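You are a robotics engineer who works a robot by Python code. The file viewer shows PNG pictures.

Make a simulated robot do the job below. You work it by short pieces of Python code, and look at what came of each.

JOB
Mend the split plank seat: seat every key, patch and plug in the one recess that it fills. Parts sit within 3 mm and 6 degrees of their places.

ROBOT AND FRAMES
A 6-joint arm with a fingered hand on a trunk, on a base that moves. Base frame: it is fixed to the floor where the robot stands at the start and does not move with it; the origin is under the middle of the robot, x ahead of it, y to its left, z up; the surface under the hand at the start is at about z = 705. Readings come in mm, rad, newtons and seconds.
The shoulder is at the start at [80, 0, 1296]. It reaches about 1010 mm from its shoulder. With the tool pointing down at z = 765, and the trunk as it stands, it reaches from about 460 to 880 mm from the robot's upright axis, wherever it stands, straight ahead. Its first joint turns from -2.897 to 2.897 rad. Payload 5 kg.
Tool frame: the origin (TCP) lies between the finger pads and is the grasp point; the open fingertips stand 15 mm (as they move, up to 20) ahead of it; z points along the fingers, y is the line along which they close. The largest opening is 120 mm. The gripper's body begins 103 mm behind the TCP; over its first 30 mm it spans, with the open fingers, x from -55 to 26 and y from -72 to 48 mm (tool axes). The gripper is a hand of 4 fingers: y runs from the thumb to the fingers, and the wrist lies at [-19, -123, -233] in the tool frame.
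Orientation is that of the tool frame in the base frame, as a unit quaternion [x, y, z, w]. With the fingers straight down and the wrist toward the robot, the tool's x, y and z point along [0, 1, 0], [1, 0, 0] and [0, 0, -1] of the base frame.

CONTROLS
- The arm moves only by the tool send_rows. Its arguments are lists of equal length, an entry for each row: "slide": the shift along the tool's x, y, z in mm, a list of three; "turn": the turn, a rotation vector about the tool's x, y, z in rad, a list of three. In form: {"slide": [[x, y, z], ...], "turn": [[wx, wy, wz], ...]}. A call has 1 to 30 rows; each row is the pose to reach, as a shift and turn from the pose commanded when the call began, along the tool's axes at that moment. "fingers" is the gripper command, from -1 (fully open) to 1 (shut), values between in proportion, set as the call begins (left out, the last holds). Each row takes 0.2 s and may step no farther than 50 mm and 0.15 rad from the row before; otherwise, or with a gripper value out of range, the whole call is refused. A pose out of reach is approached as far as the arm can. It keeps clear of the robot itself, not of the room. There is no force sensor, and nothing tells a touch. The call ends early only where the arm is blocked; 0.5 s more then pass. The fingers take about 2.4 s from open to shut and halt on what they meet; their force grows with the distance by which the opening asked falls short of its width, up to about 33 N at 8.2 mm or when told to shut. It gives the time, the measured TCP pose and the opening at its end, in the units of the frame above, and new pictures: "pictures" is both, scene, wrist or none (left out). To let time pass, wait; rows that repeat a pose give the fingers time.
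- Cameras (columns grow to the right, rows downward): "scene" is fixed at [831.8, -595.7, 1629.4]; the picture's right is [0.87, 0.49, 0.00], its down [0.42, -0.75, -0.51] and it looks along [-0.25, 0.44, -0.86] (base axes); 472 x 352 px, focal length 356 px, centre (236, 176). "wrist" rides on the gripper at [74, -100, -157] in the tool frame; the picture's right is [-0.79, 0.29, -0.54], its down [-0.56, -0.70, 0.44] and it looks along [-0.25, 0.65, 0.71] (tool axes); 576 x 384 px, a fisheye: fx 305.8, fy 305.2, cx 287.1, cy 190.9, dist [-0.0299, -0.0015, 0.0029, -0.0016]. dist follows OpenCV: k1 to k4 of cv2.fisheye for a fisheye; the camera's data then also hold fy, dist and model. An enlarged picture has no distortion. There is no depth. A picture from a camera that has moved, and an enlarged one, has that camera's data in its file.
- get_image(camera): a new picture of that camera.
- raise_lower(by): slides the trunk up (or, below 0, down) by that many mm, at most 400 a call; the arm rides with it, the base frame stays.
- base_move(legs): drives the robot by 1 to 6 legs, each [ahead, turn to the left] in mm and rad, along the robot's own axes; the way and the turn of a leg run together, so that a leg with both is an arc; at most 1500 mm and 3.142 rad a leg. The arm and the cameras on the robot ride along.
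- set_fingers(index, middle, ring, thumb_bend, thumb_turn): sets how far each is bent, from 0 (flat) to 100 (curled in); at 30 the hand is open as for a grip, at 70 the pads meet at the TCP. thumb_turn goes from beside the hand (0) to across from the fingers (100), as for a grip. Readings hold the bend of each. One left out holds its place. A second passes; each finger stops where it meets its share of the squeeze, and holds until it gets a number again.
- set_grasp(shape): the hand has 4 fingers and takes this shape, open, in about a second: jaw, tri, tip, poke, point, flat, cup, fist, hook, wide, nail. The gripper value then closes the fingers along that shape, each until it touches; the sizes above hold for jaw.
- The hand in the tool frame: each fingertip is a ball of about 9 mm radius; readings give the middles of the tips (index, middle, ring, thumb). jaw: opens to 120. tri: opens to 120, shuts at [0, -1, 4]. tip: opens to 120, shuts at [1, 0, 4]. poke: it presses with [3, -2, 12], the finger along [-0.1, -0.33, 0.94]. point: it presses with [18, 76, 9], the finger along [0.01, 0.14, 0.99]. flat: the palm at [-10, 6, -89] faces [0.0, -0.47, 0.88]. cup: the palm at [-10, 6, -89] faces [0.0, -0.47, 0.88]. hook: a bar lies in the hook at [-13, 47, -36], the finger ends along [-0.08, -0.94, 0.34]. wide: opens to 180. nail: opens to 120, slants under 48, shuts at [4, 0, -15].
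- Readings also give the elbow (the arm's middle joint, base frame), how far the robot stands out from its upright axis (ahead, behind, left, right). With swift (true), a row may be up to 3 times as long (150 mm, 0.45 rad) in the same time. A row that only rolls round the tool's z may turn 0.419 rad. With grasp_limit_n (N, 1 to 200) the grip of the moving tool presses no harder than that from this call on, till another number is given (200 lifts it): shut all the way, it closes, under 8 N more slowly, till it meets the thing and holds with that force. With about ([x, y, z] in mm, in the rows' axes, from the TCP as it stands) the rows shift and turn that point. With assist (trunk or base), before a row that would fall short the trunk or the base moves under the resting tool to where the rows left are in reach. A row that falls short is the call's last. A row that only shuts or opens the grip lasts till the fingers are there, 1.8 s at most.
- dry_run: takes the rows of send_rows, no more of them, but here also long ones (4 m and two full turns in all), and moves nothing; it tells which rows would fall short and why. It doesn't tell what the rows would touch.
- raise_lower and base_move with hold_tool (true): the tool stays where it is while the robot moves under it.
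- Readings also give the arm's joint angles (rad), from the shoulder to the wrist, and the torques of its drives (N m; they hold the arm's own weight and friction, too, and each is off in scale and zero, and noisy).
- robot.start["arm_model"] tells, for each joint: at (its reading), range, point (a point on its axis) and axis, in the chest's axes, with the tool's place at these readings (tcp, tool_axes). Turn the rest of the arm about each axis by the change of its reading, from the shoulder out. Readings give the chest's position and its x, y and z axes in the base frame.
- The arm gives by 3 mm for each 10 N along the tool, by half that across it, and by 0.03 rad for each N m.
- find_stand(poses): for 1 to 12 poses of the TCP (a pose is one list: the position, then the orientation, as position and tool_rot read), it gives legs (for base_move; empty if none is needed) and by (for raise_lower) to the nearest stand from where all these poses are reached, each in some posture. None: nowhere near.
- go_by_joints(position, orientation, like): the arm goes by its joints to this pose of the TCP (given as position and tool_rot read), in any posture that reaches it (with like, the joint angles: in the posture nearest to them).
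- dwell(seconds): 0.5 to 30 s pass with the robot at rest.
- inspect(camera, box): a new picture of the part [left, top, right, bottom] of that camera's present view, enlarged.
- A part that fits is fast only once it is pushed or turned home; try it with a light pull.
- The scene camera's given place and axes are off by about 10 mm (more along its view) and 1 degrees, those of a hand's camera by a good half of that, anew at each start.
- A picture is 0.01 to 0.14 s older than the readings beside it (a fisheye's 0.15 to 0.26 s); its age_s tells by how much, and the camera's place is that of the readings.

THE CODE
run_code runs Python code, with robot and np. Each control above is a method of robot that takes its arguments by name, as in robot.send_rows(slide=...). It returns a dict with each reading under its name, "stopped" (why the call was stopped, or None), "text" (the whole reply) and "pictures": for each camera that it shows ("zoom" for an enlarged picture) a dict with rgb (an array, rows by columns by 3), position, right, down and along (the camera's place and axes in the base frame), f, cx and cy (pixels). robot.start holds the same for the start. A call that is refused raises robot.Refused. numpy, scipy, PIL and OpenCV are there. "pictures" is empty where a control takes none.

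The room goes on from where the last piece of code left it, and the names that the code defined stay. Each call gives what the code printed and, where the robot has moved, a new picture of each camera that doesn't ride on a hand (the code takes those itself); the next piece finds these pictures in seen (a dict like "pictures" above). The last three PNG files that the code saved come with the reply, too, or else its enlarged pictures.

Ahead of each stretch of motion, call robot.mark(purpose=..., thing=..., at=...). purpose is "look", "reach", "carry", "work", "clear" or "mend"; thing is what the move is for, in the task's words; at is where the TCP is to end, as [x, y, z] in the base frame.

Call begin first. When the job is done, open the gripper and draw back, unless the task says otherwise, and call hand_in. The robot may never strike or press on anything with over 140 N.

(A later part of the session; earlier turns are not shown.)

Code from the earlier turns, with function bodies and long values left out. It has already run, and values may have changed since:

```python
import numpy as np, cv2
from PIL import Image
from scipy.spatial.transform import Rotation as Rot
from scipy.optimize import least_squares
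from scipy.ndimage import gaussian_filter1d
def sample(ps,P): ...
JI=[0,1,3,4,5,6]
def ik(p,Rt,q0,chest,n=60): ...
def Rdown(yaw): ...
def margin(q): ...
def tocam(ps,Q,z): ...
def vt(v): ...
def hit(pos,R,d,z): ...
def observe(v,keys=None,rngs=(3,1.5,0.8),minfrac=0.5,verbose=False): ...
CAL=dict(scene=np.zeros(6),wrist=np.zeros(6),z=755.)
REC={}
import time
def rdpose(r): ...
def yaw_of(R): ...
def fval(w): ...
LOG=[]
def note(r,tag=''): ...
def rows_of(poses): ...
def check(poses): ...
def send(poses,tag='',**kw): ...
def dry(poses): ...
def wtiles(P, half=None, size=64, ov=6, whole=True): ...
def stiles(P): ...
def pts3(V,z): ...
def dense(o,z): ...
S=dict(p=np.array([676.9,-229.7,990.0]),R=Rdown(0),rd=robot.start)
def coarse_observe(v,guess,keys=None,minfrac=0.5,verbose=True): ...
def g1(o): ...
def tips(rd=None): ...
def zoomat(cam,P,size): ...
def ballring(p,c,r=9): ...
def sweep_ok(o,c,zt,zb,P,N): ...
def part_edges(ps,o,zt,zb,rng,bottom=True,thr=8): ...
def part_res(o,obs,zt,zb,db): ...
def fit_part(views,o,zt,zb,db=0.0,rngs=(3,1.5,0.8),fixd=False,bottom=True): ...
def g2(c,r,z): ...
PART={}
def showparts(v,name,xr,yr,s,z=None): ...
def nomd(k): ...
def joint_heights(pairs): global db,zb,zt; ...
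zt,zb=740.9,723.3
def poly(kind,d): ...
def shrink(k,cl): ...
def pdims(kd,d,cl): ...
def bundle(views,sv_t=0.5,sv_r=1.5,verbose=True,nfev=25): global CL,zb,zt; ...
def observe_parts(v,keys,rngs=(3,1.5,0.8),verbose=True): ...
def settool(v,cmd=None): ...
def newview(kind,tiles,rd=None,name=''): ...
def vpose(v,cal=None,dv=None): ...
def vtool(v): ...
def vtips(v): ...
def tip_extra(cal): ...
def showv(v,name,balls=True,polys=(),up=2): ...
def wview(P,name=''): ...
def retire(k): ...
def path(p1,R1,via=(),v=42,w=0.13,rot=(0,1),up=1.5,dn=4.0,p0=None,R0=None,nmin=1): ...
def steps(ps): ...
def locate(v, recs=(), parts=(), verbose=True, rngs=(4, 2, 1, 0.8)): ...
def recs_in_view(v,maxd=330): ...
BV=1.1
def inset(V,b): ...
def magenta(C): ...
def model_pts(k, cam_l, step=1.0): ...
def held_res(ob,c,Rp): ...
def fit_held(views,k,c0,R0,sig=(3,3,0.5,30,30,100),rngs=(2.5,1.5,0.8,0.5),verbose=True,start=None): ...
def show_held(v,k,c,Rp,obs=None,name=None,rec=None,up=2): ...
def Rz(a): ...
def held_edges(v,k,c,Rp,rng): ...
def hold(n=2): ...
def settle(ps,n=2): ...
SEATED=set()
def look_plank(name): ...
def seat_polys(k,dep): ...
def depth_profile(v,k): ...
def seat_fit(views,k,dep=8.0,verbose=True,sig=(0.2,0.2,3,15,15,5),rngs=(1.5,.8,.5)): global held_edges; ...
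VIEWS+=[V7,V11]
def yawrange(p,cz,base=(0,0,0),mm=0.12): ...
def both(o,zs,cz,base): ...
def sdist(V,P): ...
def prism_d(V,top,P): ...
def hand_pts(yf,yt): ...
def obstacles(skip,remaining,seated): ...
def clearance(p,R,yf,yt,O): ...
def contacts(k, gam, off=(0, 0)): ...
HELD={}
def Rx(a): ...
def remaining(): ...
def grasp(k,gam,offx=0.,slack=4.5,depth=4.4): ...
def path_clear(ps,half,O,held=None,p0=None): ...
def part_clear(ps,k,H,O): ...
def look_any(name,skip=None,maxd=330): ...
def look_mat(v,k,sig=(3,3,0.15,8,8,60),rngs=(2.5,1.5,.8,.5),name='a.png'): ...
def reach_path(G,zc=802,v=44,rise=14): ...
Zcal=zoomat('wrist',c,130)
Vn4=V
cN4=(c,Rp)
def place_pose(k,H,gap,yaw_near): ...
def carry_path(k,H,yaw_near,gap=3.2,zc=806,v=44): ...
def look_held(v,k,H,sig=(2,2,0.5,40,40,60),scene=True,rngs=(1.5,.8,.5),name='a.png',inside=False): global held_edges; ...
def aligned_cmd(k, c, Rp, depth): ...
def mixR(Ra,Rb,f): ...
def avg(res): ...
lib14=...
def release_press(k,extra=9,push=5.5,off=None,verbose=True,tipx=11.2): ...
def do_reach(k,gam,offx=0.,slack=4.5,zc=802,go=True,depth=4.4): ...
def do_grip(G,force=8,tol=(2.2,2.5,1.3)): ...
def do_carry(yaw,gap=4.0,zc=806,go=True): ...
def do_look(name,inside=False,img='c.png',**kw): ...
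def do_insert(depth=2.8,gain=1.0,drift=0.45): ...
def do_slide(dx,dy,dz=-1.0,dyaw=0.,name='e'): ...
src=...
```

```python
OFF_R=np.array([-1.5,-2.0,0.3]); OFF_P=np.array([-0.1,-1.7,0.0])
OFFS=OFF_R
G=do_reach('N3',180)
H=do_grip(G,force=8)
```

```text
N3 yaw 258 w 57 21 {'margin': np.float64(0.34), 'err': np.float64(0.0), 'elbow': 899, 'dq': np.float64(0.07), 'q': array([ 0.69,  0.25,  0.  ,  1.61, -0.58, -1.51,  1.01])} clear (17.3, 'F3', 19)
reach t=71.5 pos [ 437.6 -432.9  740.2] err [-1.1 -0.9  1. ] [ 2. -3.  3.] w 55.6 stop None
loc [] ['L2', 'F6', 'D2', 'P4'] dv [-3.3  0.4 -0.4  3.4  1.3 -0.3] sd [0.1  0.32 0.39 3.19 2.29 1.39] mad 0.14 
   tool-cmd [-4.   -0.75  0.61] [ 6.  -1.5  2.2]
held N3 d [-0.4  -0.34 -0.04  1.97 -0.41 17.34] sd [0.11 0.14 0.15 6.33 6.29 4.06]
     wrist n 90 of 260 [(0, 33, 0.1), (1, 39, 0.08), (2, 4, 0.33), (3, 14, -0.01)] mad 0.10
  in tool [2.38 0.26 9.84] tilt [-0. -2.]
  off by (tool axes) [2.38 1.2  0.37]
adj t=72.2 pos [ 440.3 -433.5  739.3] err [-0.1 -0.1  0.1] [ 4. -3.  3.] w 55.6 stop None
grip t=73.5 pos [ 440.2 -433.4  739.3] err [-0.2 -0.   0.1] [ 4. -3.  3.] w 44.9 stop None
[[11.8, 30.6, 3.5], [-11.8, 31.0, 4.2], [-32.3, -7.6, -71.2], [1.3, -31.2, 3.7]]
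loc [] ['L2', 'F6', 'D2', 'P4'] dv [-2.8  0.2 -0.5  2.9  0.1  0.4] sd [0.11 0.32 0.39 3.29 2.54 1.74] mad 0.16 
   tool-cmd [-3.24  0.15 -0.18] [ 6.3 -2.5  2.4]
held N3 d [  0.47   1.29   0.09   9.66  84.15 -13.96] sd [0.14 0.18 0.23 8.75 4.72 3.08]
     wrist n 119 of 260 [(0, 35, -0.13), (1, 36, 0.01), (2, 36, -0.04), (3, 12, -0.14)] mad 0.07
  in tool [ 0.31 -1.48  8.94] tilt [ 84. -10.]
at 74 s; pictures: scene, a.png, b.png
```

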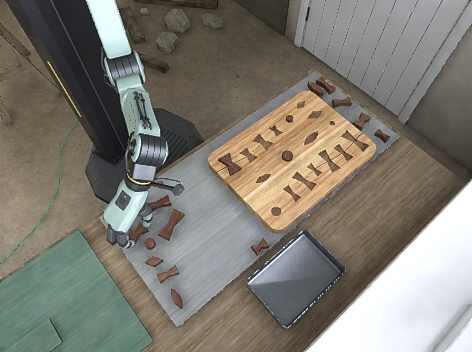

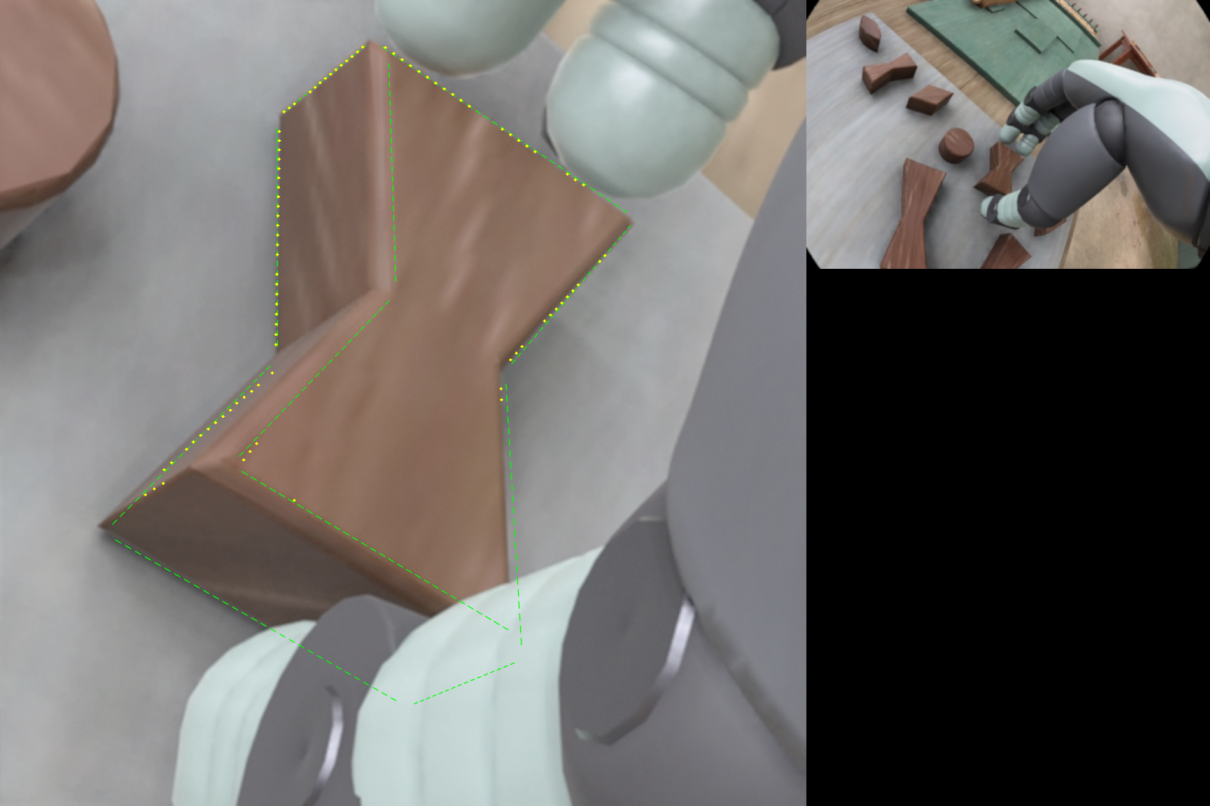

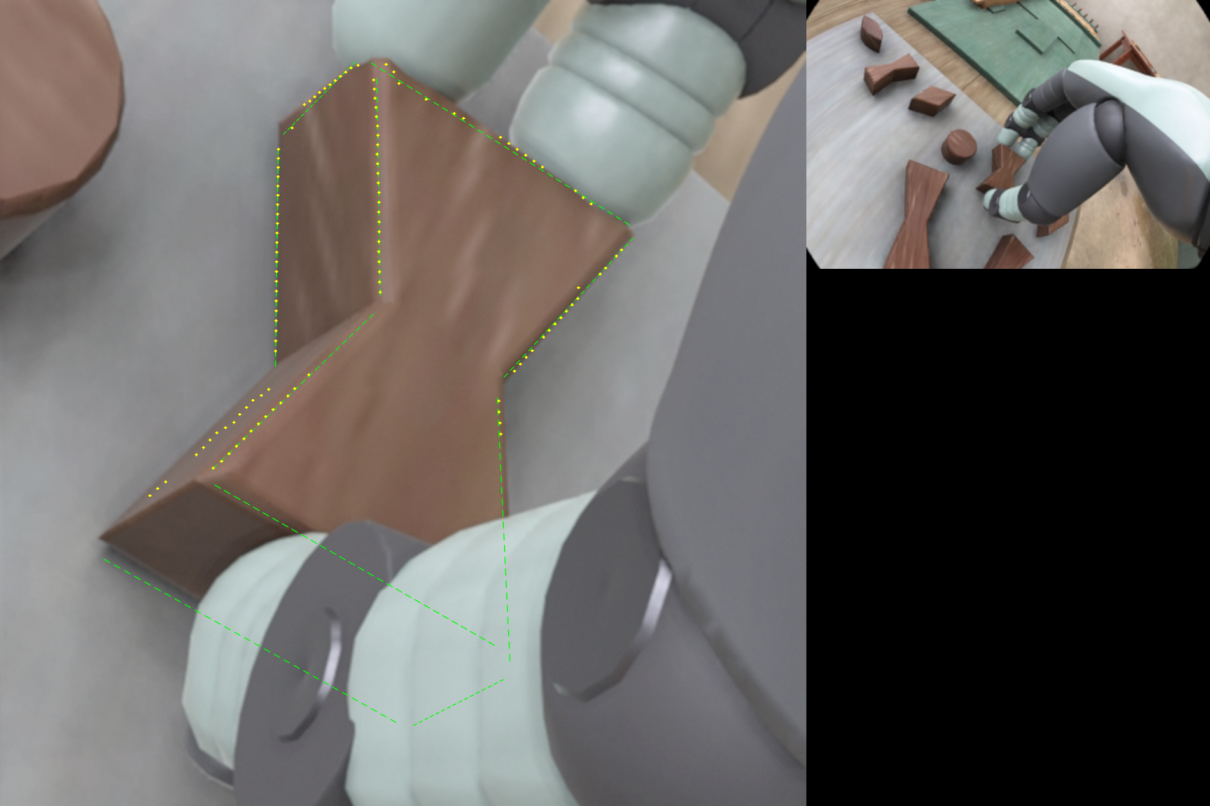

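```python
lib16=r'''
def model_pts(k,cam_l,step=1.0):
    V=poly(PART[k]['kind'],PART[k]['d']); hw=(zt-zb)/2; Vi=inset(V,BV); n=len(V); out=[]
    T=np.roll(V,-1,0)-V; L=np.linalg.norm(T,axis=1); T=T/L[:,None]; N=np.c_[T[:,1],-T[:,0]]; M=(V+np.roll(V,-1,0))/2
    fac=((cam_l[:2]-M)*N).sum(1)/(cam_l[2]-hw)
    for i in range(n):
        ss=[.5] if L[i]<4 else np.linspace(1.5,L[i]-1.5,int((L[i]-3)/step)+1)/L[i]
        for s in ss:
            p=V[i]*(1-s)+V[(i+1)%n]*s; pi=Vi[i]*(1-s)+Vi[(i+1)%n]*s; t=np.r_[T[i],0]; nn=np.r_[N[i],0]
            if fac[i]<-0.02: out.append((np.r_[p,hw] if fac[i]>-1 else np.r_[pi,hw+BV],t,nn,0))
            if fac[i]>0.02: out.append((np.r_[p,-hw],t,nn,1))
            if fac[i]>-0.1: out.append((np.r_[pi,hw+BV],t,nn,2))
            if fac[i]>0.06: out.append((np.r_[p,hw],t,nn,4))
        if fac[i]*fac[i-1]<0 and (T[i-1][0]*T[i][1]-T[i-1][1]*T[i][0])>0:
            nn=N[i]+N[i-1]; vd=V[i]-cam_l[:2]; pr=np.array([vd[1],-vd[0]]); pr=pr/np.linalg.norm(pr)*np.sign(pr@nn)
            for z in np.arange(-hw+1.5,hw-1,step): out.append((np.r_[V[i],z],np.array([0,0,1.]),np.r_[pr,0],3))
    P,Tt,Nn,K=map(np.array,zip(*out))
    vis=np.ones(len(P),bool); Vf=inset(V,0.25).astype(np.float32)
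    for i in range(len(P)):
        if K[i] in(0,2,4): continue
        d=cam_l-P[i]
        for z in np.linspace(P[i,2]+1,hw,8):
            q=P[i]+d*(z-P[i,2])/d[2]
            if cv2.pointPolygonTest(Vf,(float(q[0]),float(q[1])),False)>0: vis[i]=False;break
    return P[vis],Tt[vis],Nn[vis],K[vis]
DS=0.06
def profiles(v,k,c,Rp,rng,zmin=None):
    wr=v['kind']=='wrist'; ps=vt(v); cam=ps[0]['position']; P,T,N,K=model_pts(k,Rp.T@(cam-c))
    m=np.ones(len(P),bool) if wr else ~np.isin(K,(2,4))
    if zmin is not None: m&=(c+P@Rp.T)[:,2]>zmin
    P,T,N,K=P[m],T[m],N[m],K[m]
    Pw=c+P@Rp.T; Tw=T@Rp.T; Nw=N@Rp.T; D=Pw-cam; D/=np.linalg.norm(D,axis=1,keepdims=True)
    E=np.cross(Tw,D); E/=np.linalg.norm(E,axis=1,keepdims=True); E*=np.sign((E*Nw).sum(1))[:,None]
    n=int((rng+1.6)/DS); s=np.arange(-n,n+1)*DS
    C=sample(ps,Pw[:,None,None,:]+E[:,None,None,:]*s[None,:,None,None]+Tw[:,None,None,:]*np.linspace(-.7,.7,5)[None,None,:,None]).mean(2)
    bad=np.isnan(C).any((1,2)); C=np.nan_to_num(C,nan=1.); sg=(0.14 if wr else 0.28)/DS
    G=gaussian_filter1d(np.sqrt(np.maximum(C,0))*16,sg,axis=1,order=1)/DS
    g=np.sqrt((G*G).sum(2)+4*(G[...,0]-G[...,1])**2+2*(G[...,2]-G[...,1])**2)
    Cs=gaussian_filter1d(C,sg*1.5,axis=1); red=(Cs[...,0]-Cs[...,1])/np.maximum(Cs.sum(-1),30); mag=magenta(Cs); w=int((0.7 if wr else 1.0)/DS)
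    sh=lambda a,d:np.roll(a,d,1)
    part=np.clip((red-0.025)/0.025,0,1)*np.clip((mag-0.025)/0.025,0,1)*np.clip((Cs[...,0]*0+200-Cs[...,0])/25,0,1)
    pin=np.maximum(sh(part,w),sh(part,2*w)*(K[:,None]!=2)); pout=sh(part,-w)
    sil=np.isin(K,(0,1,3))[:,None]
    gate=np.where(sil,pin*(1-0.45*pout),pin*pout*0.7); gate[bad]=0
    return dict(v=v,P=P,K=K,E=E,Pw=Pw,cam=cam,s=s,g=g,gate=gate,n=len(P))
def fit_held(views,k,c0,R0,sig=(3,3,0.5,30,30,100),rngs=(3,),verbose=True,start=None,zmin=None):
    sig=np.array(sig,float)
    if PART[k]['kind']=='plug': sig[5]=0.1
    un=lambda x:(c0+x[:3],Rot.from_rotvec(x[3:]/1000).as_matrix()@R0)
    x=np.zeros(6) if start is None else np.array(start,float); rs=np.random.RandomState(0)
    for rng,spread in(((max(rngs)+1,1.0),(1.5,.3)) if start is None else ((1.5,.3),)):
        c,Rp=un(x); prs=[profiles(v,k,c,Rp,rng,zmin) for v in views]
        J=np.vstack([np.c_[p['E'],np.cross(p['Pw']-c,p['E'])/1000] for p in prs]); s=prs[0]['s']
        Q=np.vstack([np.log1p(np.maximum(p['g']-3,0)/8)*p['gate'] for p in prs]); Q[:,np.abs(s)>rng]=0
        wt=40./max(len(Q),150); ii=np.arange(len(Q))[None,:]
        def score(X,Qs):
            u=np.clip((X-x)@J.T/DS+len(s)//2,0,len(s)-1.001); j=u.astype(int); f=u-j
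            return (Qs[ii,j]*(1-f)+Qs[ii,j+1]*f).sum(1)*wt*2-0.5*((X/sig)**2).sum(1)
        sp=np.minimum(sig,[1.5,1.5,1,40,40,30])*spread; X=x+rs.randn(300,6)*sp; X[0]=x
        Lc=np.linalg.cholesky(np.linalg.inv(J.T@J/len(J)+np.diag(0.05/sig**2)))
        for sm,st,it in((0.6,.3,25),(0.3,.15,30),(0.12,.07,40),(0.05,.03,30)):
            Qs=gaussian_filter1d(Q,sm/DS,axis=1); sc=score(X,Qs)
            for _ in range(it):
                Y=X+rs.randn(*X.shape)@Lc.T*st*0.6; sy=score(Y,Qs); b=sy>sc; X[b]=Y[b]; sc[b]=sy[b]
            if sm<0.4: o=np.argsort(-sc)[:len(X)//2]; X=X[o]; sc=sc[o]
        x=X[np.argmax(sc)].copy()
    for rng in(0.4,0.35):
        c,Rp=un(x); obs=[]
        for v in views:
            p=profiles(v,k,c,Rp,rng,zmin); s=p['s']; g=p['g']; ok=np.zeros(len(g),bool); off=np.zeros(len(g)); wr=v['kind']=='wrist'
            for i in range(len(g)):
                js=[j for j in np.where(np.abs(s)<=rng*(1 if wr else 1.6))[0] if g[i,j]>=g[i,j-1] and g[i,j]>g[i,j+1] and g[i,j]>(9 if wr else 7) and p['gate'][i,j]>0.35]
                if not js: continue
                j=max(js,key=lambda j:g[i,j]); den=g[i,j-1]-2*g[i,j]+g[i,j+1]; ok[i]=True
                off[i]=s[j]+(DS/2*(g[i,j-1]-g[i,j+1])/den if den<0 else 0)+((0.06 if wr else 0.15) if p['K'][i] in(0,1,3) else 0)
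            if ok.sum()>(3 if wr else 8): obs.append(dict(v=v,P=p['P'][ok],E=p['E'][ok],Q=(p['Pw']+p['E']*off[:,None])[ok],K=p['K'][ok],cam=p['cam'],n=p['n']))
        def f(x):
            r=[]
            for o in obs:
                e=held_res(o,*un(x))/np.where(np.isin(o['K'],(2,4)),0.18,0.12 if o['v']['kind']=='wrist' else 0.2); r.append(np.sign(e)*np.sqrt(2*np.log1p(e*e/2))*min(1,np.sqrt(25/len(e))))
            return np.concatenate(r+[x/sig])
        sl=least_squares(f,x,x_scale=[1,1,1,30,30,30]); x=sl.x
    C=np.linalg.inv(sl.jac.T@sl.jac); c,Rp=un(x)
    if verbose:
        print('held',k,'d',[round(float(a),2) for a in x],'sd',np.round(np.sqrt(np.diag(C)),2))
        for o in obs:
            e=held_res(o,c,Rp); print('    ',o['v']['kind'],'n',len(e),'of',o['n'],[(int(kk),int((o['K']==kk).sum()),round(float(np.median(e[o['K']==kk])),2)) for kk in np.unique(o['K'])],'mad %.2f'%np.median(abs(e)))
    return c,Rp,obs
def look_held(v,k,H,sig=(2,2,0.5,40,40,60),scene=True,rngs=(2,),name='a.png',inside=False):
    p,R=vtool(v); c0,R0=p+R@H[0],R@H[1]; o=REC[k]
    sz=int(max(70,max(PART[k]['d'])*1.5+35)); zmin=CAL['z']+1.0 if inside else None
    ZW=zoomat('wrist',c0,sz); ZW['dv']=v['dv']; ZS=zoomat('scene',c0,int(max(40,sz*.42))); res=[]; S['Z']=(ZW,ZS)
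    c,Rp,obs=fit_held([ZW],k,c0,R0,sig=sig,rngs=rngs,zmin=zmin); res.append((c,Rp))
    if scene:
        c2,Rp2,obs2=fit_held([ZW,ZS],k,c0,R0,sig=sig,zmin=zmin,start=np.r_[c-c0,Rot.from_matrix(Rp@R0.T).as_rotvec()*1000],verbose=False)
        if len(obs2)>1: res.append((c2,Rp2)); obs=obs2; print('     scene points',len(obs2[1]['P']))
    for cc,RR in res:
        b=cc+RR@[0,0,-(zt-zb)/2]; da=(np.arctan2(RR[1,0],RR[0,0])-o['a']+np.pi/2)%np.pi-np.pi/2
        zc=(b+pts3(poly(o['kind'],PART[k]['d']),0)@RR.T)[:,2]-CAL['z']
        print('  bottom-recess',np.round(b-[o['x'],o['y'],CAL['z']],2),'tilt',np.round(RR[:2,2]*1000),'yaw mrad %.1f'%(da*1000),'corners z %.1f..%.1f'%(zc.min(),zc.max()),'in tool',np.round(R.T@(cc-p),2))
    if name:
        a=show_held(ZW,k,*res[-1],obs,None,k); b=show_held(ZS,k,*res[-1],obs,None,k)
        im=np.zeros((1152,1152+944,3),np.uint8); im[:,:1152]=a; im[:704,1152:]=b; im[720:1104,1152:1152+576]=v['full']['rgb']
        Image.fromarray(cv2.resize(im,None,fx=.7,fy=.7,interpolation=cv2.INTER_AREA)).save(name)
    return res
def seat_fit(views,k,dep=8.6,verbose=True,sig=(0.25,0.25,3,15,15,6),rngs=(2.5,)):
    o=REC[k]; c0=np.array([o['x'],o['y'],CAL['z']-dep+(zt-zb)/2])
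    c,Rp,obs=fit_held(views,k,c0,Rz(o['a']),sig=sig,rngs=rngs,verbose=verbose,zmin=CAL['z']+1.5)
    print('  seat',k,'bottom below rim %.2f'%(CAL['z']-(c[2]-(zt-zb)/2)),'tilt',np.round(Rp[:2,2]*1000))
    return c,Rp,obs
'''
exec(lib16); open('lib16.py','w').write(lib16)
t=time.time()
c,Rp,obs=fit_held([Zcal],'N4',cN4[0]+[1,-1,0],cN4[1],sig=(3,3,.2,20,20,60)); print(c-cN4[0],time.time()-t)
V=look_any('N3b','N3'); c,Rp,H=look_mat(V,'N3',sig=(3,3,0.4,25,25,80),rngs=(3,),name='b.png'); HELD.update(H=H)
```

```text
held N4 d [-0.89, 1.09, -0.04, -4.47, -0.64, -2.87] sd [0.08 0.14 0.18 4.26 3.99 2.18]
     wrist n 347 of 436 [(0, 89, 0.05), (1, 81, 0.0), (2, 87, 0.12), (3, 16, 0.09), (4, 74, -0.07)] mad 0.08
[ 0.1073701   0.09360882 -0.04366181] 1.4897756576538086
loc [] ['L2', 'F6', 'D2', 'P4'] dv [-2.8  0.2 -0.5  2.9  0.1  0.4] sd [0.11 0.32 0.4  3.29 2.54 1.74] mad 0.16 
   tool-cmd [-3.24  0.15 -0.18] [ 6.3 -2.5  2.4]
held N3 d [0.3, 0.49, 0.08, -0.68, 3.66, -7.88] sd [0.17 0.2  0.3  5.4  4.94 2.68]
     wrist n 226 of 336 [(0, 63, -0.03), (1, 54, 0.0), (2, 46, -0.15), (3, 14, -0.05), (4, 49, 0.02)] mad 0.06
  in tool [ 0.3  -0.67  8.97] tilt [4. 1.]
at 74 s; pictures: b.png
```

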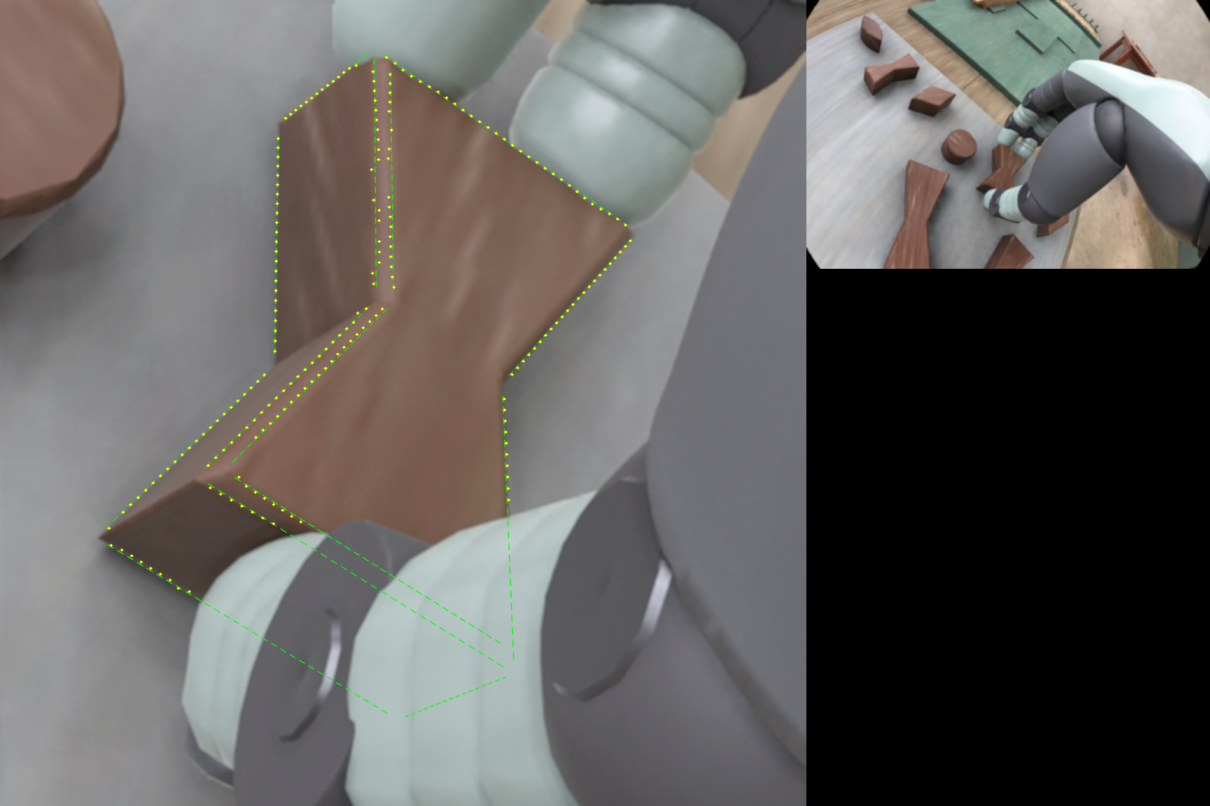

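```python
ALLV=[]
_look_any=look_any
def look_any(name,skip=None,maxd=330):
    v=_look_any(name,skip,maxd); ALLV.append(v); return v
VIEWS+=[V,HELD['V'],Vn4]; bundle(VIEWS,0.7,2.5)
V=look_any('N3b','N3'); c,Rp,H=look_mat(V,'N3',sig=(3,3,0.3,25,25,80),rngs=(3,),name=None); HELD.update(H=H)
OFFS=OFF_P
V=do_carry(-17)
```

```text
it 6 scene [  6.9  -3.6 -21.9 -19.   -0.5  -0.3] +- [0.7 0.7 1.1 0.3 0.6 0.9]
wrist [-0.8  7.1  4.6  2.9 13.7  0.1] +- [0.5 0.5 0.8 0.9 0.9 1. ]
z 751.02 +- 0.9 zt 737.78 zb 719.65 cl 0.33 xy sd [0.7 0.6]
   s0 [0. 0. 0. 0. 0. 0.] [0.03 0.12]
   s1 [0. 0. 0. 0. 0. 0.] [0.04 0.  ]
   w0 [ 0.  -0.8  0.1  0.5 -1.   1.2] [0.05 0.14]
   w1 [ 0.2  1.1  1.1  1.3 -1.4  1.9] [0.04 0.14]
   w2 [ 0.5  0.3  1.6  1.3 -0.5 -9.2] [0.02 0.09]
   g [-0.5  0.3 -0.1 -0.8 -1.7  0.1] [0.03 0.03]
   w3 [-0.3  0.2 -0.9 -1.   0.7 -0. ] [0.03 0.07]
   s2 [0. 0. 0. 0. 0. 0.] [0.   0.09]
   w4 [ 0.5 -0.3 -0.3 -0.1 -0.6  1.8] [0.03 0.43]
   w5 [-0.2 -0.2 -0.5 -0.9  0.2  0.7] [0.02 0.  ]
   w6 [-0.1 -0.4  0.8 -2.6  1.  -1. ] [0.02 0.  ]
   w7 [-0.6  0.   0.1 -0.5  0.4  0.5] [0.02 0.  ]
   w11 [ 0.3 -0.4 -0.5 -0.3  0.8  0.2] [0.02 0.  ]
   N3b [-0.5  0.4 -0.6  0.9  0.3  0.7] [0.   0.12]
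   P3e [ 0.  -0.1 -0.4  0.6 -0.9  1.9] [0.03 0.  ]
   n4a [ 0.7 -0.1 -0.4  0.6 -1.4  0.9] [0.   0.05]
loc [] ['L2', 'F6', 'D2', 'P4'] dv [-0.6  0.2 -0.7  1.1 -0.5  0.7] sd [0.11 0.29 0.37 3.18 2.26 1.43] mad 0.14 
   tool-cmd [-1.    0.2  -0.47] [ 4.5 -3.1  2.7]
held N3 d [0.43, 0.32, -0.08, -1.93, 2.01, -7.81] sd [0.15 0.17 0.25 5.16 5.02 2.61]
     wrist n 216 of 336 [(0, 62, 0.02), (1, 48, 0.03), (2, 40, -0.17), (3, 14, -0.06), (4, 52, 0.02)] mad 0.07
  in tool [-0.4   0.28 10.14] tilt [2. 2.]
N3 carry 21 yaw -17 {'margin': np.float64(0.4), 'err': np.float64(0.0), 'elbow': 891, 'dq': np.float64(0.12), 'q': array([ 0.15,  0.05,  0.  ,  1.97, -0.09, -1.36,  0.14])} hand (10.1, 'plank', 18) part (18.2, 'plank')
carry t=77.9 pos [588.3 -75.5 775.2] err [ 1.4 -2.9  1. ] [ 0. -1. -5.] w 43.7 stop None
[[11.8, 30.6, 3.5], [-11.8, 31.0, 4.2], [-32.9, -6.0, -76.6], [0.0, -30.8, 4.5]]
loc ['F2', 'F3', 'F4', 'F5', 'F6', 'N1', 'N2', 'P1', 'L1', 'D1'] [] dv [-0.   0.4 -0.6  0.5  0.2  1. ] sd [0.04 0.04 0.06 0.15 0.23 0.16] mad 0.03 
   tool-cmd [ 1.97 -2.71  0.52] [ 0.3 -0.9 -4.4]
held N3 d [-0.21, -0.1, -0.2, 22.44, -19.42, 6.99] sd [0.18 0.19 0.31 4.99 5.75 2.75]
     wrist n 212 of 336 [(0, 54, 0.02), (1, 49, -0.03), (2, 52, 0.06), (3, 14, 0.06), (4, 43, -0.04)] mad 0.04
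     scene points 31
  bottom-recess [ 2.06 -0.93  4.32] tilt [-21. -21.] yaw mrad 0.6 corners z 3.6..5.1 in tool [-0.56  0.1  10.34]
  bottom-recess [ 1.97 -0.94  4.43] tilt [-14. -14.] yaw mrad -3.5 corners z 3.9..4.9 in tool [-0.51  0.05 10.22]
at 78 s; pictures: scene, c.png
```

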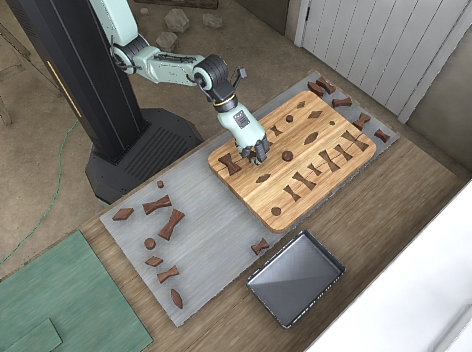

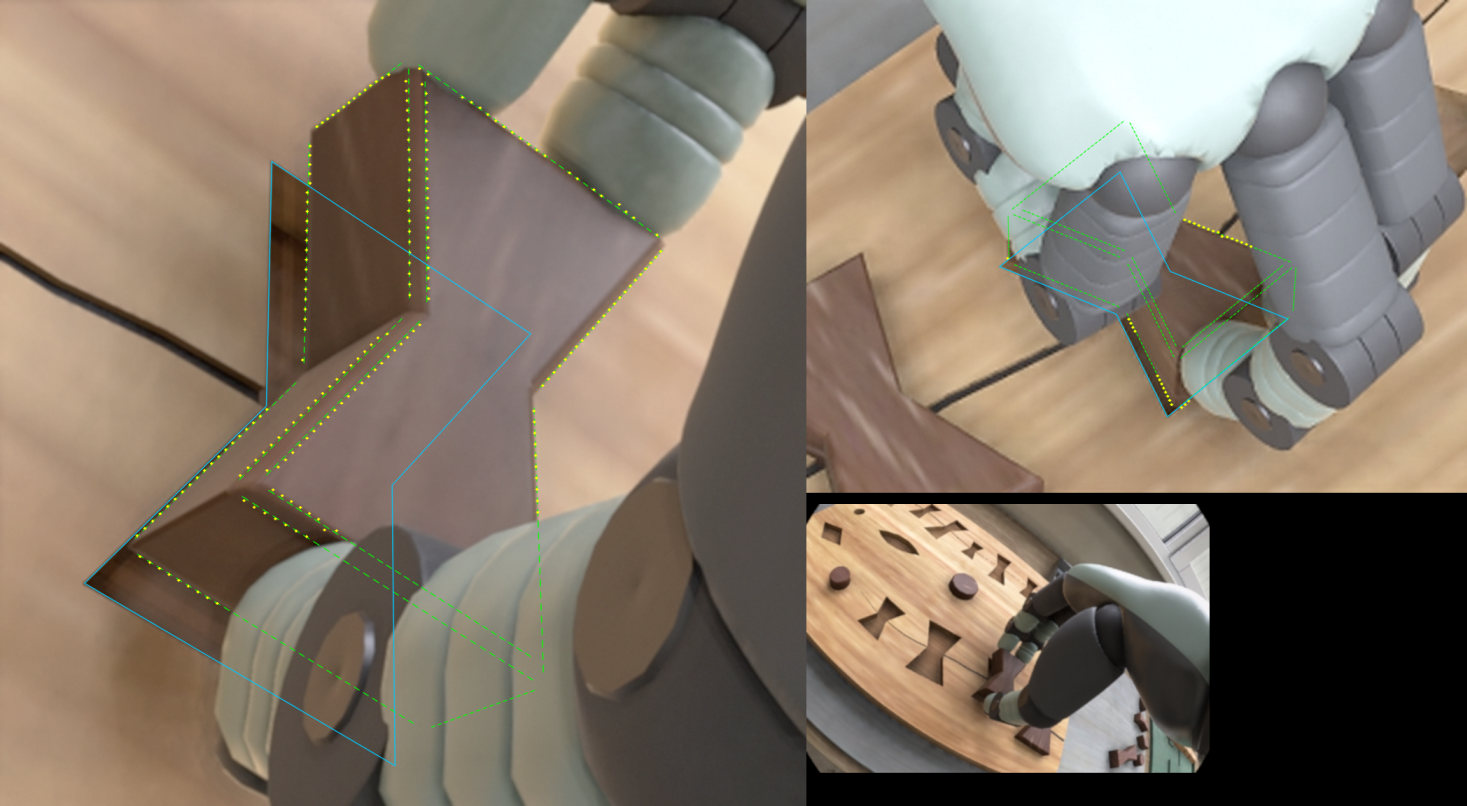

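```python
prev=None
np.set_printoptions(linewidth=200,suppress=True)
for tag,pc,Rc,r in LOG:
    q=np.array(r['joint angles']); ch=np.array(r['chest position']); qc,e=ik(pc,Rc,q,ch)
    for _ in range(3): qc,e=ik(pc+1e-9,Rc,qc+1e-3*np.array([1,1,0,1,1,1,1]),ch)
    print('%-8s'%tag,'err',np.round((q-qc)[JI]*1000,1),' moved',np.round((qc-prev)[JI]*1000) if prev is not None else '')
    prev=qc
```

```text
tip      err [ 2.2 -1.3  6.3  1.8 -5.1 -1.1]  moved 
hover    err [-0.4  1.9 -0.4  3.  -3.  -0.6]  moved [ 228. -258.   32.  -27.  225.  -38.]
pre      err [ 3.7  1.3  0.6  2.7 -5.3 -3.3]  moved [  92.   47. -335.  290.   37. -616.]
down     err [ 6.7  2.5 -7.   3.4 -0.7 -7. ]  moved [  -4.  -15. -112.    4.  110.  -64.]
grip     err [ 6.7  0.5 -5.   1.4 -2.7 -7. ]  moved [ 0.  0. -0.  0. -0. -0.]
lift     err [ 3.9 -0.1  1.3 -0.3 -5.7 -1.9]  moved [-76.  95.   4. -31. -46. 115.]
tri      err [ 3.8 -0.9  0.9  1.7 -3.6 -1.9]  moved [ 0. -0.  0.  0. -0. -0.]
down     err [ 2.7 -1.3  5.5  0.7 -7.7  0.8]  moved [  -2.  -20. -118.   10.  119.  -69.]
adj      err [ 1.6 -0.2  1.6 -0.1 -5.6 -1.5]  moved [  2.   3. -12.   2.   7.  -7.]
grip     err [ 3.8 -0.2  3.7  0.  -5.8 -1.7]  moved [-0.  0. -0. -0.  0.  0.]
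carry    err [-2.3 -2.2  3.7  0.1 -3.1  2.3]  moved [-851. -304.  583. -457.    1.  881.]
aim      err [ 0.5 -2.4  6.3  1.1 -4.3  0.8]  moved [  1.   0. -17.   1.  16.  -2.]
insert   err [ 2.1 -2.9  9.8  2.9 -8.1 -1.7]  moved [ 1. -4. -8.  1. 13. -3.]
slide    err [ 2.2 -3.2  6.2  3.8 -4.4 -0.7]  moved [-3.  0. -0. -2.  0.  3.]
push     err [ 3.2 -3.1 10.6  2.3 -8.  -1.3]  moved [-1. -0. -4. -1.  5.  1.]
release  err [ 1.  -1.5  5.7  3.2 -4.6 -0.1]  moved [  2.   2.   9.   1. -11.  -1.]
press    err [ 0.6  3.4  5.2  3.6 -3.5  1.8]  moved [ 31. -52.  78.  19. -29. -27.]
press2   err [ 4.5 -1.  13.5  9.5 -3.6 -1.9]  moved [ -2.   0. -10.  -1.  10.   1.]
regrip   err [ 3.5 -1.4  4.6  4.1 -4.6 -3.3]  moved [-31.  44. -64. -19.  22.  27.]
grip     err [ 3.5 -1.2  4.2  4.1 -4.5 -3.3]  moved [-0. -0.  0. -0. -0.  0.]
pull     err [ 3.5 -0.3  0.9  4.3 -3.2 -4. ]  moved [ 0.  2.  6. -0. -8.  1.]
reach    err [ 2.2  0.2  1.8 -1.2 -5.5 -4.5]  moved [ 797.  247. -465.  -53.  241.   79.]
grip     err [ 1.9 -0.1  0.3 -1.4 -3.7 -4.2]  moved [ 0.  0. -1.  0.  0. -0.]
carry    err [ 6.9  0.2 -5.2  7.3  8.6 -4.6]  moved [-413. -431.  703. -166. -288.  241.]
align    err [ 2.5 -1.2 -0.4  3.4  5.2 -5.4]  moved [-15.   3.  -2. -22. -11.   8.]
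dwell    err [ 2.1 -1.  -0.6  3.2  5.1 -7.1]  moved [ 0. -0.  0.  0.  0. -0.]
dwell    err [ 2.1 -1.  -0.6  3.2  5.1 -7.1]  moved [0. 0. 0. 0. 0. 0.]
insert   err [ 0.  -2.2  1.3 -4.   1.9  5.7]  moved [  9.  -1. -12.  15.  15. -23.]
slide    err [ 4.8 -4.2  2.4  1.7  4.1  1.5]  moved [ -7.  -2.  -3. -13.   4.  16.]
press    err [ 0.7 -1.8  8.7 -1.3  5.2  4.3]  moved [ 21. -82. 115.  38. -62. -15.]
reach    err [ 2.8  2.5 -4.8  5.5 -1.8 -3.9]  moved [  487.   712. -1144.   292.   481.  -461.]
grip     err [ 2.6  2.5 -4.8  5.4 -1.8 -2.7]  moved [ 0. -0.  0.  0. -0. -0.]
carry    err [ 3.8  2.8  2.6  4.4 -3.4  0.8]  moved [-713. -367.  706. -278. -324.  453.]
insert   err [ 2.3 -0.8  1.9  1.6  2.1  3. ]  moved [-10.  20. -36. -20. -23.  -0.]
slide    err [ 1.4 -1.2  2.9  0.9  3.7  1.7]  moved [-2.  0. -3. -1.  2.  2.]
press    err [ 0.3  1.2  7.3 -0.4 -1.5  4.6]  moved [ 18. -53.  96.  26. -61. -18.]
reach    err [ 2.3 -0.8  3.7  4.7 -2.8 -4.1]  moved [ 648.    4. -120. -482. -151.  855.]
adj      err [ 0.6 -1.2  4.2  4.9 -1.4 -1.5]  moved [-0.  5. -7. -0.  2.  1.]
grip     err [ 0.5 -1.5  4.6  4.9 -1.5 -1.5]  moved [ 0.  0. -0.  0.  0.  0.]
carry    err [ 2.9  5.7 -5.9 -1.3 -0.5  3.3]  moved [-547. -199.  368.  488.  144. -873.]
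at 78 s; pictures: none, as the robot has not moved
```

```python
V=do_insert(drift=0.6)
```

```text
shift [-0.45  0.66 -4.09] [-17.8  17.5   1.3] gap 4.4
insert t=79.8 pos [586.4 -72.9 769. ] err [-0.1 -0.9  1.7] [ 1. -4.  1.] w 42.0 stop None
[[11.1, 31.5, 4.6], [-13.0, 31.3, 5.7], [-32.6, -4.5, -77.8], [0.0, -30.8, 4.5]]
loc ['F3', 'F4', 'F5', 'F6', 'N1', 'N2', 'L1', 'D1'] [] dv [-0.2 -0.2  0.1 -0.8 -1.   0.3] sd [0.04 0.04 0.07 0.19 0.29 0.18] mad 0.03 
   tool-cmd [ 0.24 -1.06  2.55] [ 1.2 -6.  -0.1]
held N3 d [-0.02, -0.43, -0.04, -2.79, 13.5, -13.86] sd [0.28 0.32 0.45 6.9  6.34 2.83]
     wrist n 165 of 259 [(0, 58, 0.01), (2, 52, 0.04), (3, 14, 0.03), (4, 41, -0.04)] mad 0.06
     scene points 22
  bottom-recess [-0.54  0.6  -0.52] tilt [8. 2.] yaw mrad -9.6 corners z -0.8..-0.3 in tool [-0.95  0.18 10.33]
  bottom-recess [-0.8   0.69 -0.35] tilt [16.  2.] yaw mrad -9.6 corners z -0.8..0.1 in tool [-0.93 -0.03 10.16]
at 80 s; pictures: scene, a.png
```

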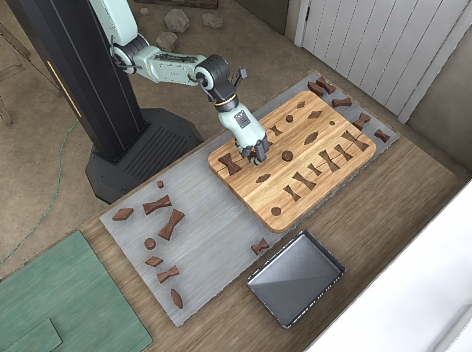

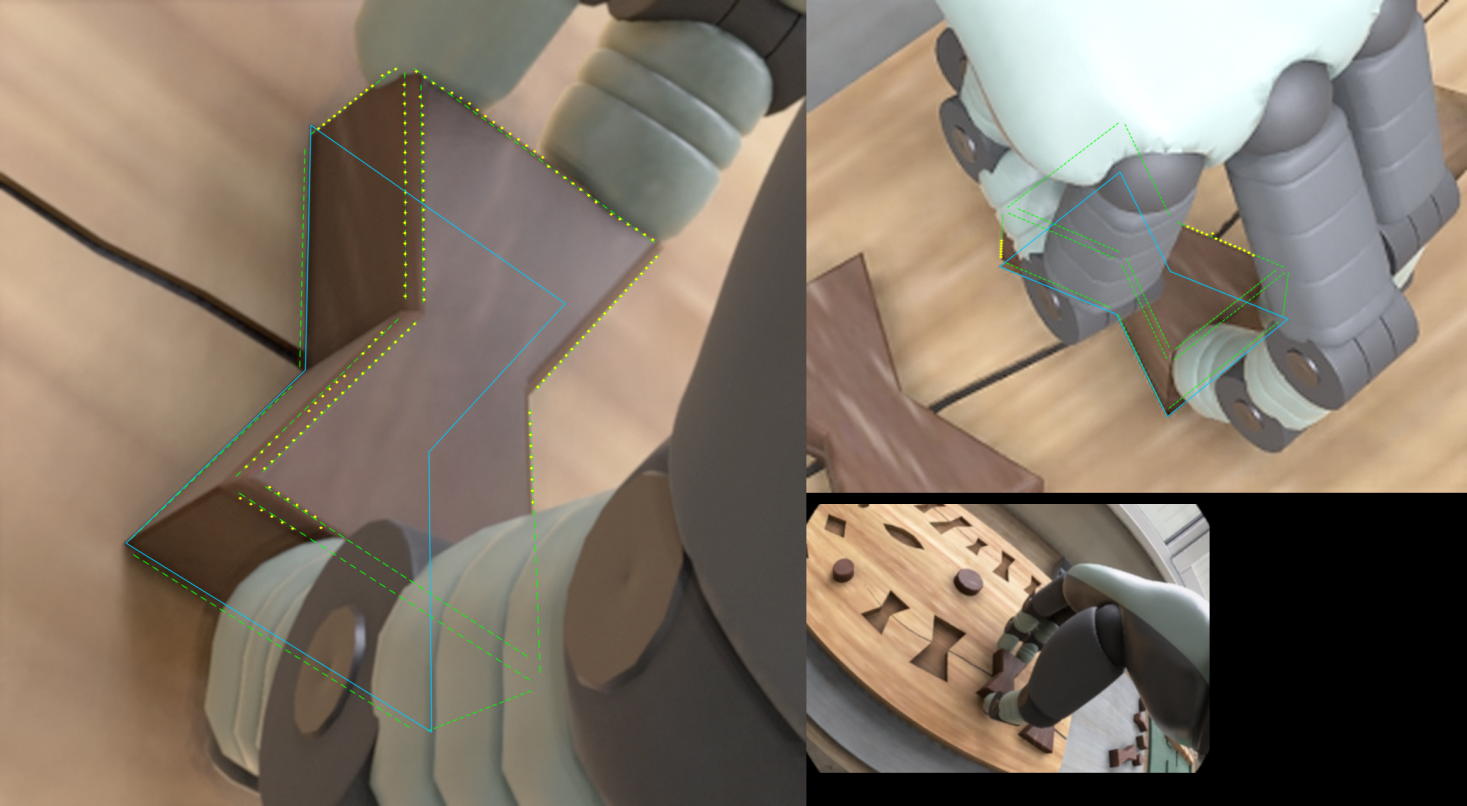

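```python
V=do_slide(0.85,-0.8,-0.3,0.009)
```

```text
slide t=81.1 pos [587.3 -73.3 767.4] err [-0.  -0.5  0.4] [-3.  3.  1.] w 42.1 stop None
[[11.1, 31.5, 4.6], [-13.0, 31.3, 5.7], [-32.6, -4.5, -77.8], [0.0, -30.8, 4.5]]
loc ['F3', 'F4', 'F5', 'F6', 'N1', 'N2', 'L1', 'D1'] [] dv [-0.2  0.5 -0.1 -0.8 -1.1 -0.1] sd [0.04 0.04 0.07 0.19 0.29 0.18] mad 0.04 
   tool-cmd [-0.26 -0.59  0.86] [-2.6  2.1 -0. ]
held N3 d [-0.02, 0.26, -0.39, 4.2, -0.99, -0.97] sd [0.28 0.33 0.46 6.77 6.1  2.72]
     wrist n 164 of 254 [(0, 62, 0.02), (2, 53, 0.02), (3, 11, 0.06), (4, 38, 0.01)] mad 0.04
     scene points 22
  bottom-recess [-0.47  0.53 -2.8 ] tilt [19.  2.] yaw mrad -1.5 corners z -3.4..-2.3 in tool [-0.68 -0.02 10.64]
  bottom-recess [-0.67  0.5  -2.73] tilt [25.  5.] yaw mrad -0.6 corners z -3.5..-2.0 in tool [-0.73 -0.15 10.56]
at 81 s; pictures: scene, a.png
```

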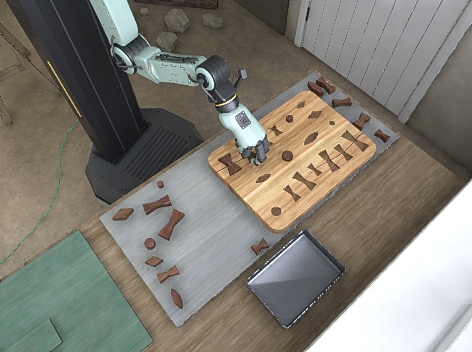

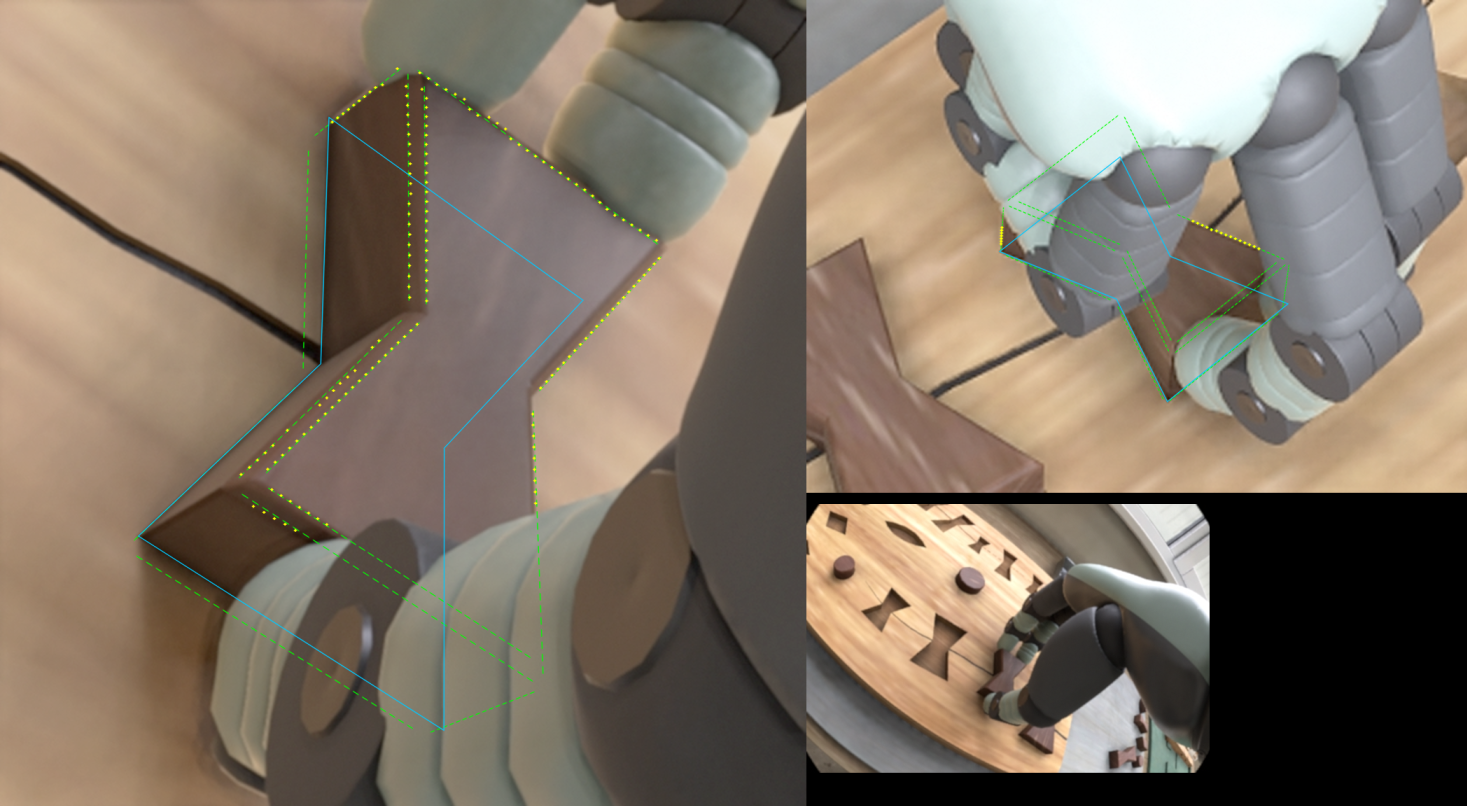

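```python
V=release_press('N3')
OFF_R=np.array([-0.9,-1.2,0.0]); OFF_P=np.array([0.0,-1.1,0.0]); OFFS=OFF_R
for gm in(-40,-30,-20,-10,0,10,20):
    G=grasp('P4',gm); print(gm,clearance(G['p'],G['R'],G['half'],-G['half'],obstacles('P4',remaining(),SEATED)))
```

```text
[ 0.9  0.3  6.1 13.9 14.3 13.5  4.2  4.5  3.   2.   0. ] {'margin': np.float64(0.5), 'err': np.float64(0.0), 'elbow': 889, 'dq': np.float64(0.05), 'q': array([ 0.18, -0.  ,  0.  ,  2.04, -0.07, -1.42,  0.1 ])}
press t=84.3 pos [550.7 -76.6 775.5] err [-1.  -1.2  5. ] [ -7. -11.  -1.] w 50.1 stop None
[[11.1, 33.7, 5.0], [-11.9, 33.9, 6.3], [-32.4, -8.8, -64.8], [-0.4, -36.3, 4.1]]
loc ['F4', 'F5', 'F6', 'N1', 'N2', 'L1', 'D1'] [] dv [ 0.1 -1.1 -0.6 -0.2  3.5  1.3] sd [0.05 0.04 0.09 0.2  0.32 0.2 ] mad 0.03 
   tool-cmd [-0.08 -1.77  5.28] [-4.9 -8.8 -1.1]
held N3 d [0.18, 0.3, 0.28, 1.34, -3.24, -1.76] sd [0.19 0.15 0.26 8.27 3.86 2.66]
     wrist n 206 of 272 [(0, 58, -0.03), (2, 76, 0.12), (3, 21, -0.04), (4, 51, -0.06)] mad 0.09
  seat N3 bottom below rim 8.32 tilt [-3. -1.]
-40 (1.0, 'D2')
-30 (-1.5, 'D2')
-20 (-2.7, 'D2')
-10 (-0.4, 'D2')
0 (3.9, 'D2')
10 (7.0, 'F1')
20 (2.3, 'F1')
at 84 s; pictures: scene, a.png
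```

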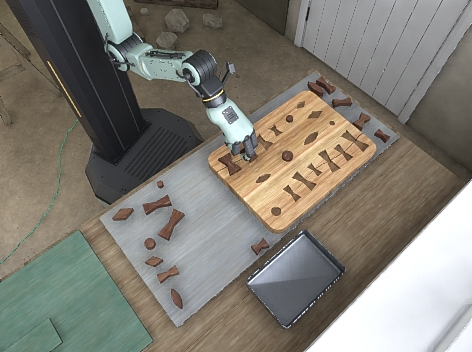

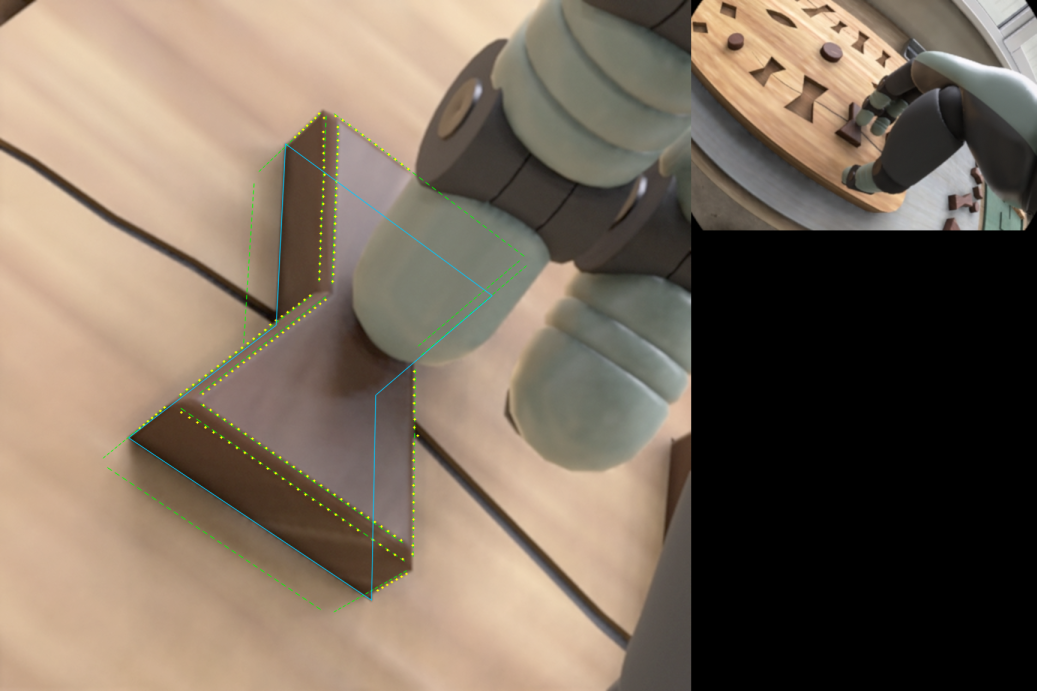

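```python
G=do_reach('P4',8)
H=do_grip(G,force=5,tol=(1.4,2.5,1.2))
OFFS=OFF_P
assert 18<HELD['w']<27
V=do_carry(-5)
```

```text
P4 yaw 8 w 34 17 {'margin': np.float64(0.4), 'err': np.float64(0.0), 'elbow': 890, 'dq': np.float64(0.15), 'q': array([ 1.04,  0.45,  0.  ,  1.29,  0.63, -1.46, -1.16])} clear (7.7, 'D2', 15)
reach t=87.8 pos [ 485.7 -440.9  738.9] err [-0.8 -0.8  0.6] [ 4. -0.  2.] w 35.5 stop None
loc [] ['F1', 'F3'] dv [ 0.3  0.8 -0.9 -0.6  2.3 -1.8] sd [0.22 0.09 0.32 2.92 3.31 1.81] mad 0.04 
   tool-cmd [-0.53  0.08  0.16] [ 2.3  1.3 -1.7]
held P4 d [-0.08, 0.23, -0.01, 5.89, -5.71, 0.0] sd [0.14 0.07 0.14 5.02 5.33 0.1 ]
     wrist n 84 of 124 [(0, 24, 0.05), (1, 12, -0.02), (2, 19, -0.01), (3, 17, -0.07), (4, 12, 0.0)] mad 0.10
  in tool [-1.   -0.12  9.76] tilt [-6. -6.]
  off by (tool axes) [-1.   -0.58  0.14]
grip t=88.9 pos [ 485.8 -440.7  739.2] err [-0.7 -0.6  0.9] [ 4. -0.  2.] w 23.5 stop None
[[10.7, 15.2, 5.1], [-11.3, 20.0, 4.0], [-32.6, -8.1, -64.8], [0.1, -26.0, 3.5]]
loc [] ['F1', 'F3'] dv [ 0.3  0.6 -1.1  2.   0.2 -3.1] sd [0.23 0.1  0.33 3.12 3.38 1.9 ] mad 0.08 
   tool-cmd [-0.52  0.08  0.17] [ 4.7 -0.7 -2.9]
held P4 d [-0.89, 0.24, -0.09, 12.47, -13.75, 0.0] sd [0.21 0.08 0.23 6.06 7.85 0.1 ]
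     wrist n 67 of 124 [(0, 18, 0.06), (1, 11, 0.08), (2, 13, -0.0), (3, 15, -0.09), (4, 10, 0.01)] mad 0.10
  in tool [-0.9  -0.97  9.81] tilt [-14. -12.]
P4 carry 18 yaw -5 {'margin': np.float64(0.43), 'err': np.float64(0.0), 'elbow': 939, 'dq': np.float64(0.1), 'q': array([ 0.37,  0.51,  0.  ,  1.31,  0.18, -1.17, -0.29])} hand (9.8, 'plank', 15) part (18.2, 'plank')
carry t=92.7 pos [ 741.3 -197.1  773.7] err [-1.  -0.6 -0.2] [ 4. -0.  3.] w 18.4 stop None
[[11.1, 13.7, 4.9], [-10.8, 17.9, 5.3], [-33.2, -6.0, -76.0], [0.7, -23.0, 4.2]]
loc ['F2', 'F3', 'F4', 'F5', 'F6', 'L2'] [] dv [ 1.2  0.5 -0.  -0.2 -1.7  0.6] sd [0.05 0.03 0.1  0.39 0.72 0.21] mad 0.03 
   tool-cmd [ 0.17  0.15 -0.4 ] [ 3.7 -1.7  5. ]
held P4 d [-0.9, -1.72, 0.01, -14.44, 12.26, 0.0] sd [ 0.31  0.2   0.41  5.23 10.11  0.1 ]
     wrist n 60 of 125 [(0, 15, 0.01), (1, 9, 0.01), (2, 11, -0.04), (3, 16, -0.0), (4, 9, 0.04)] mad 0.08
  bottom-recess [-0.8  -0.56  3.6 ] tilt [10. 12.] yaw mrad -221.2 corners z 3.4..3.8 in tool [-2.69 -1.72  9.79]
at 93 s; pictures: scene, a.png, b.png, c.png
```

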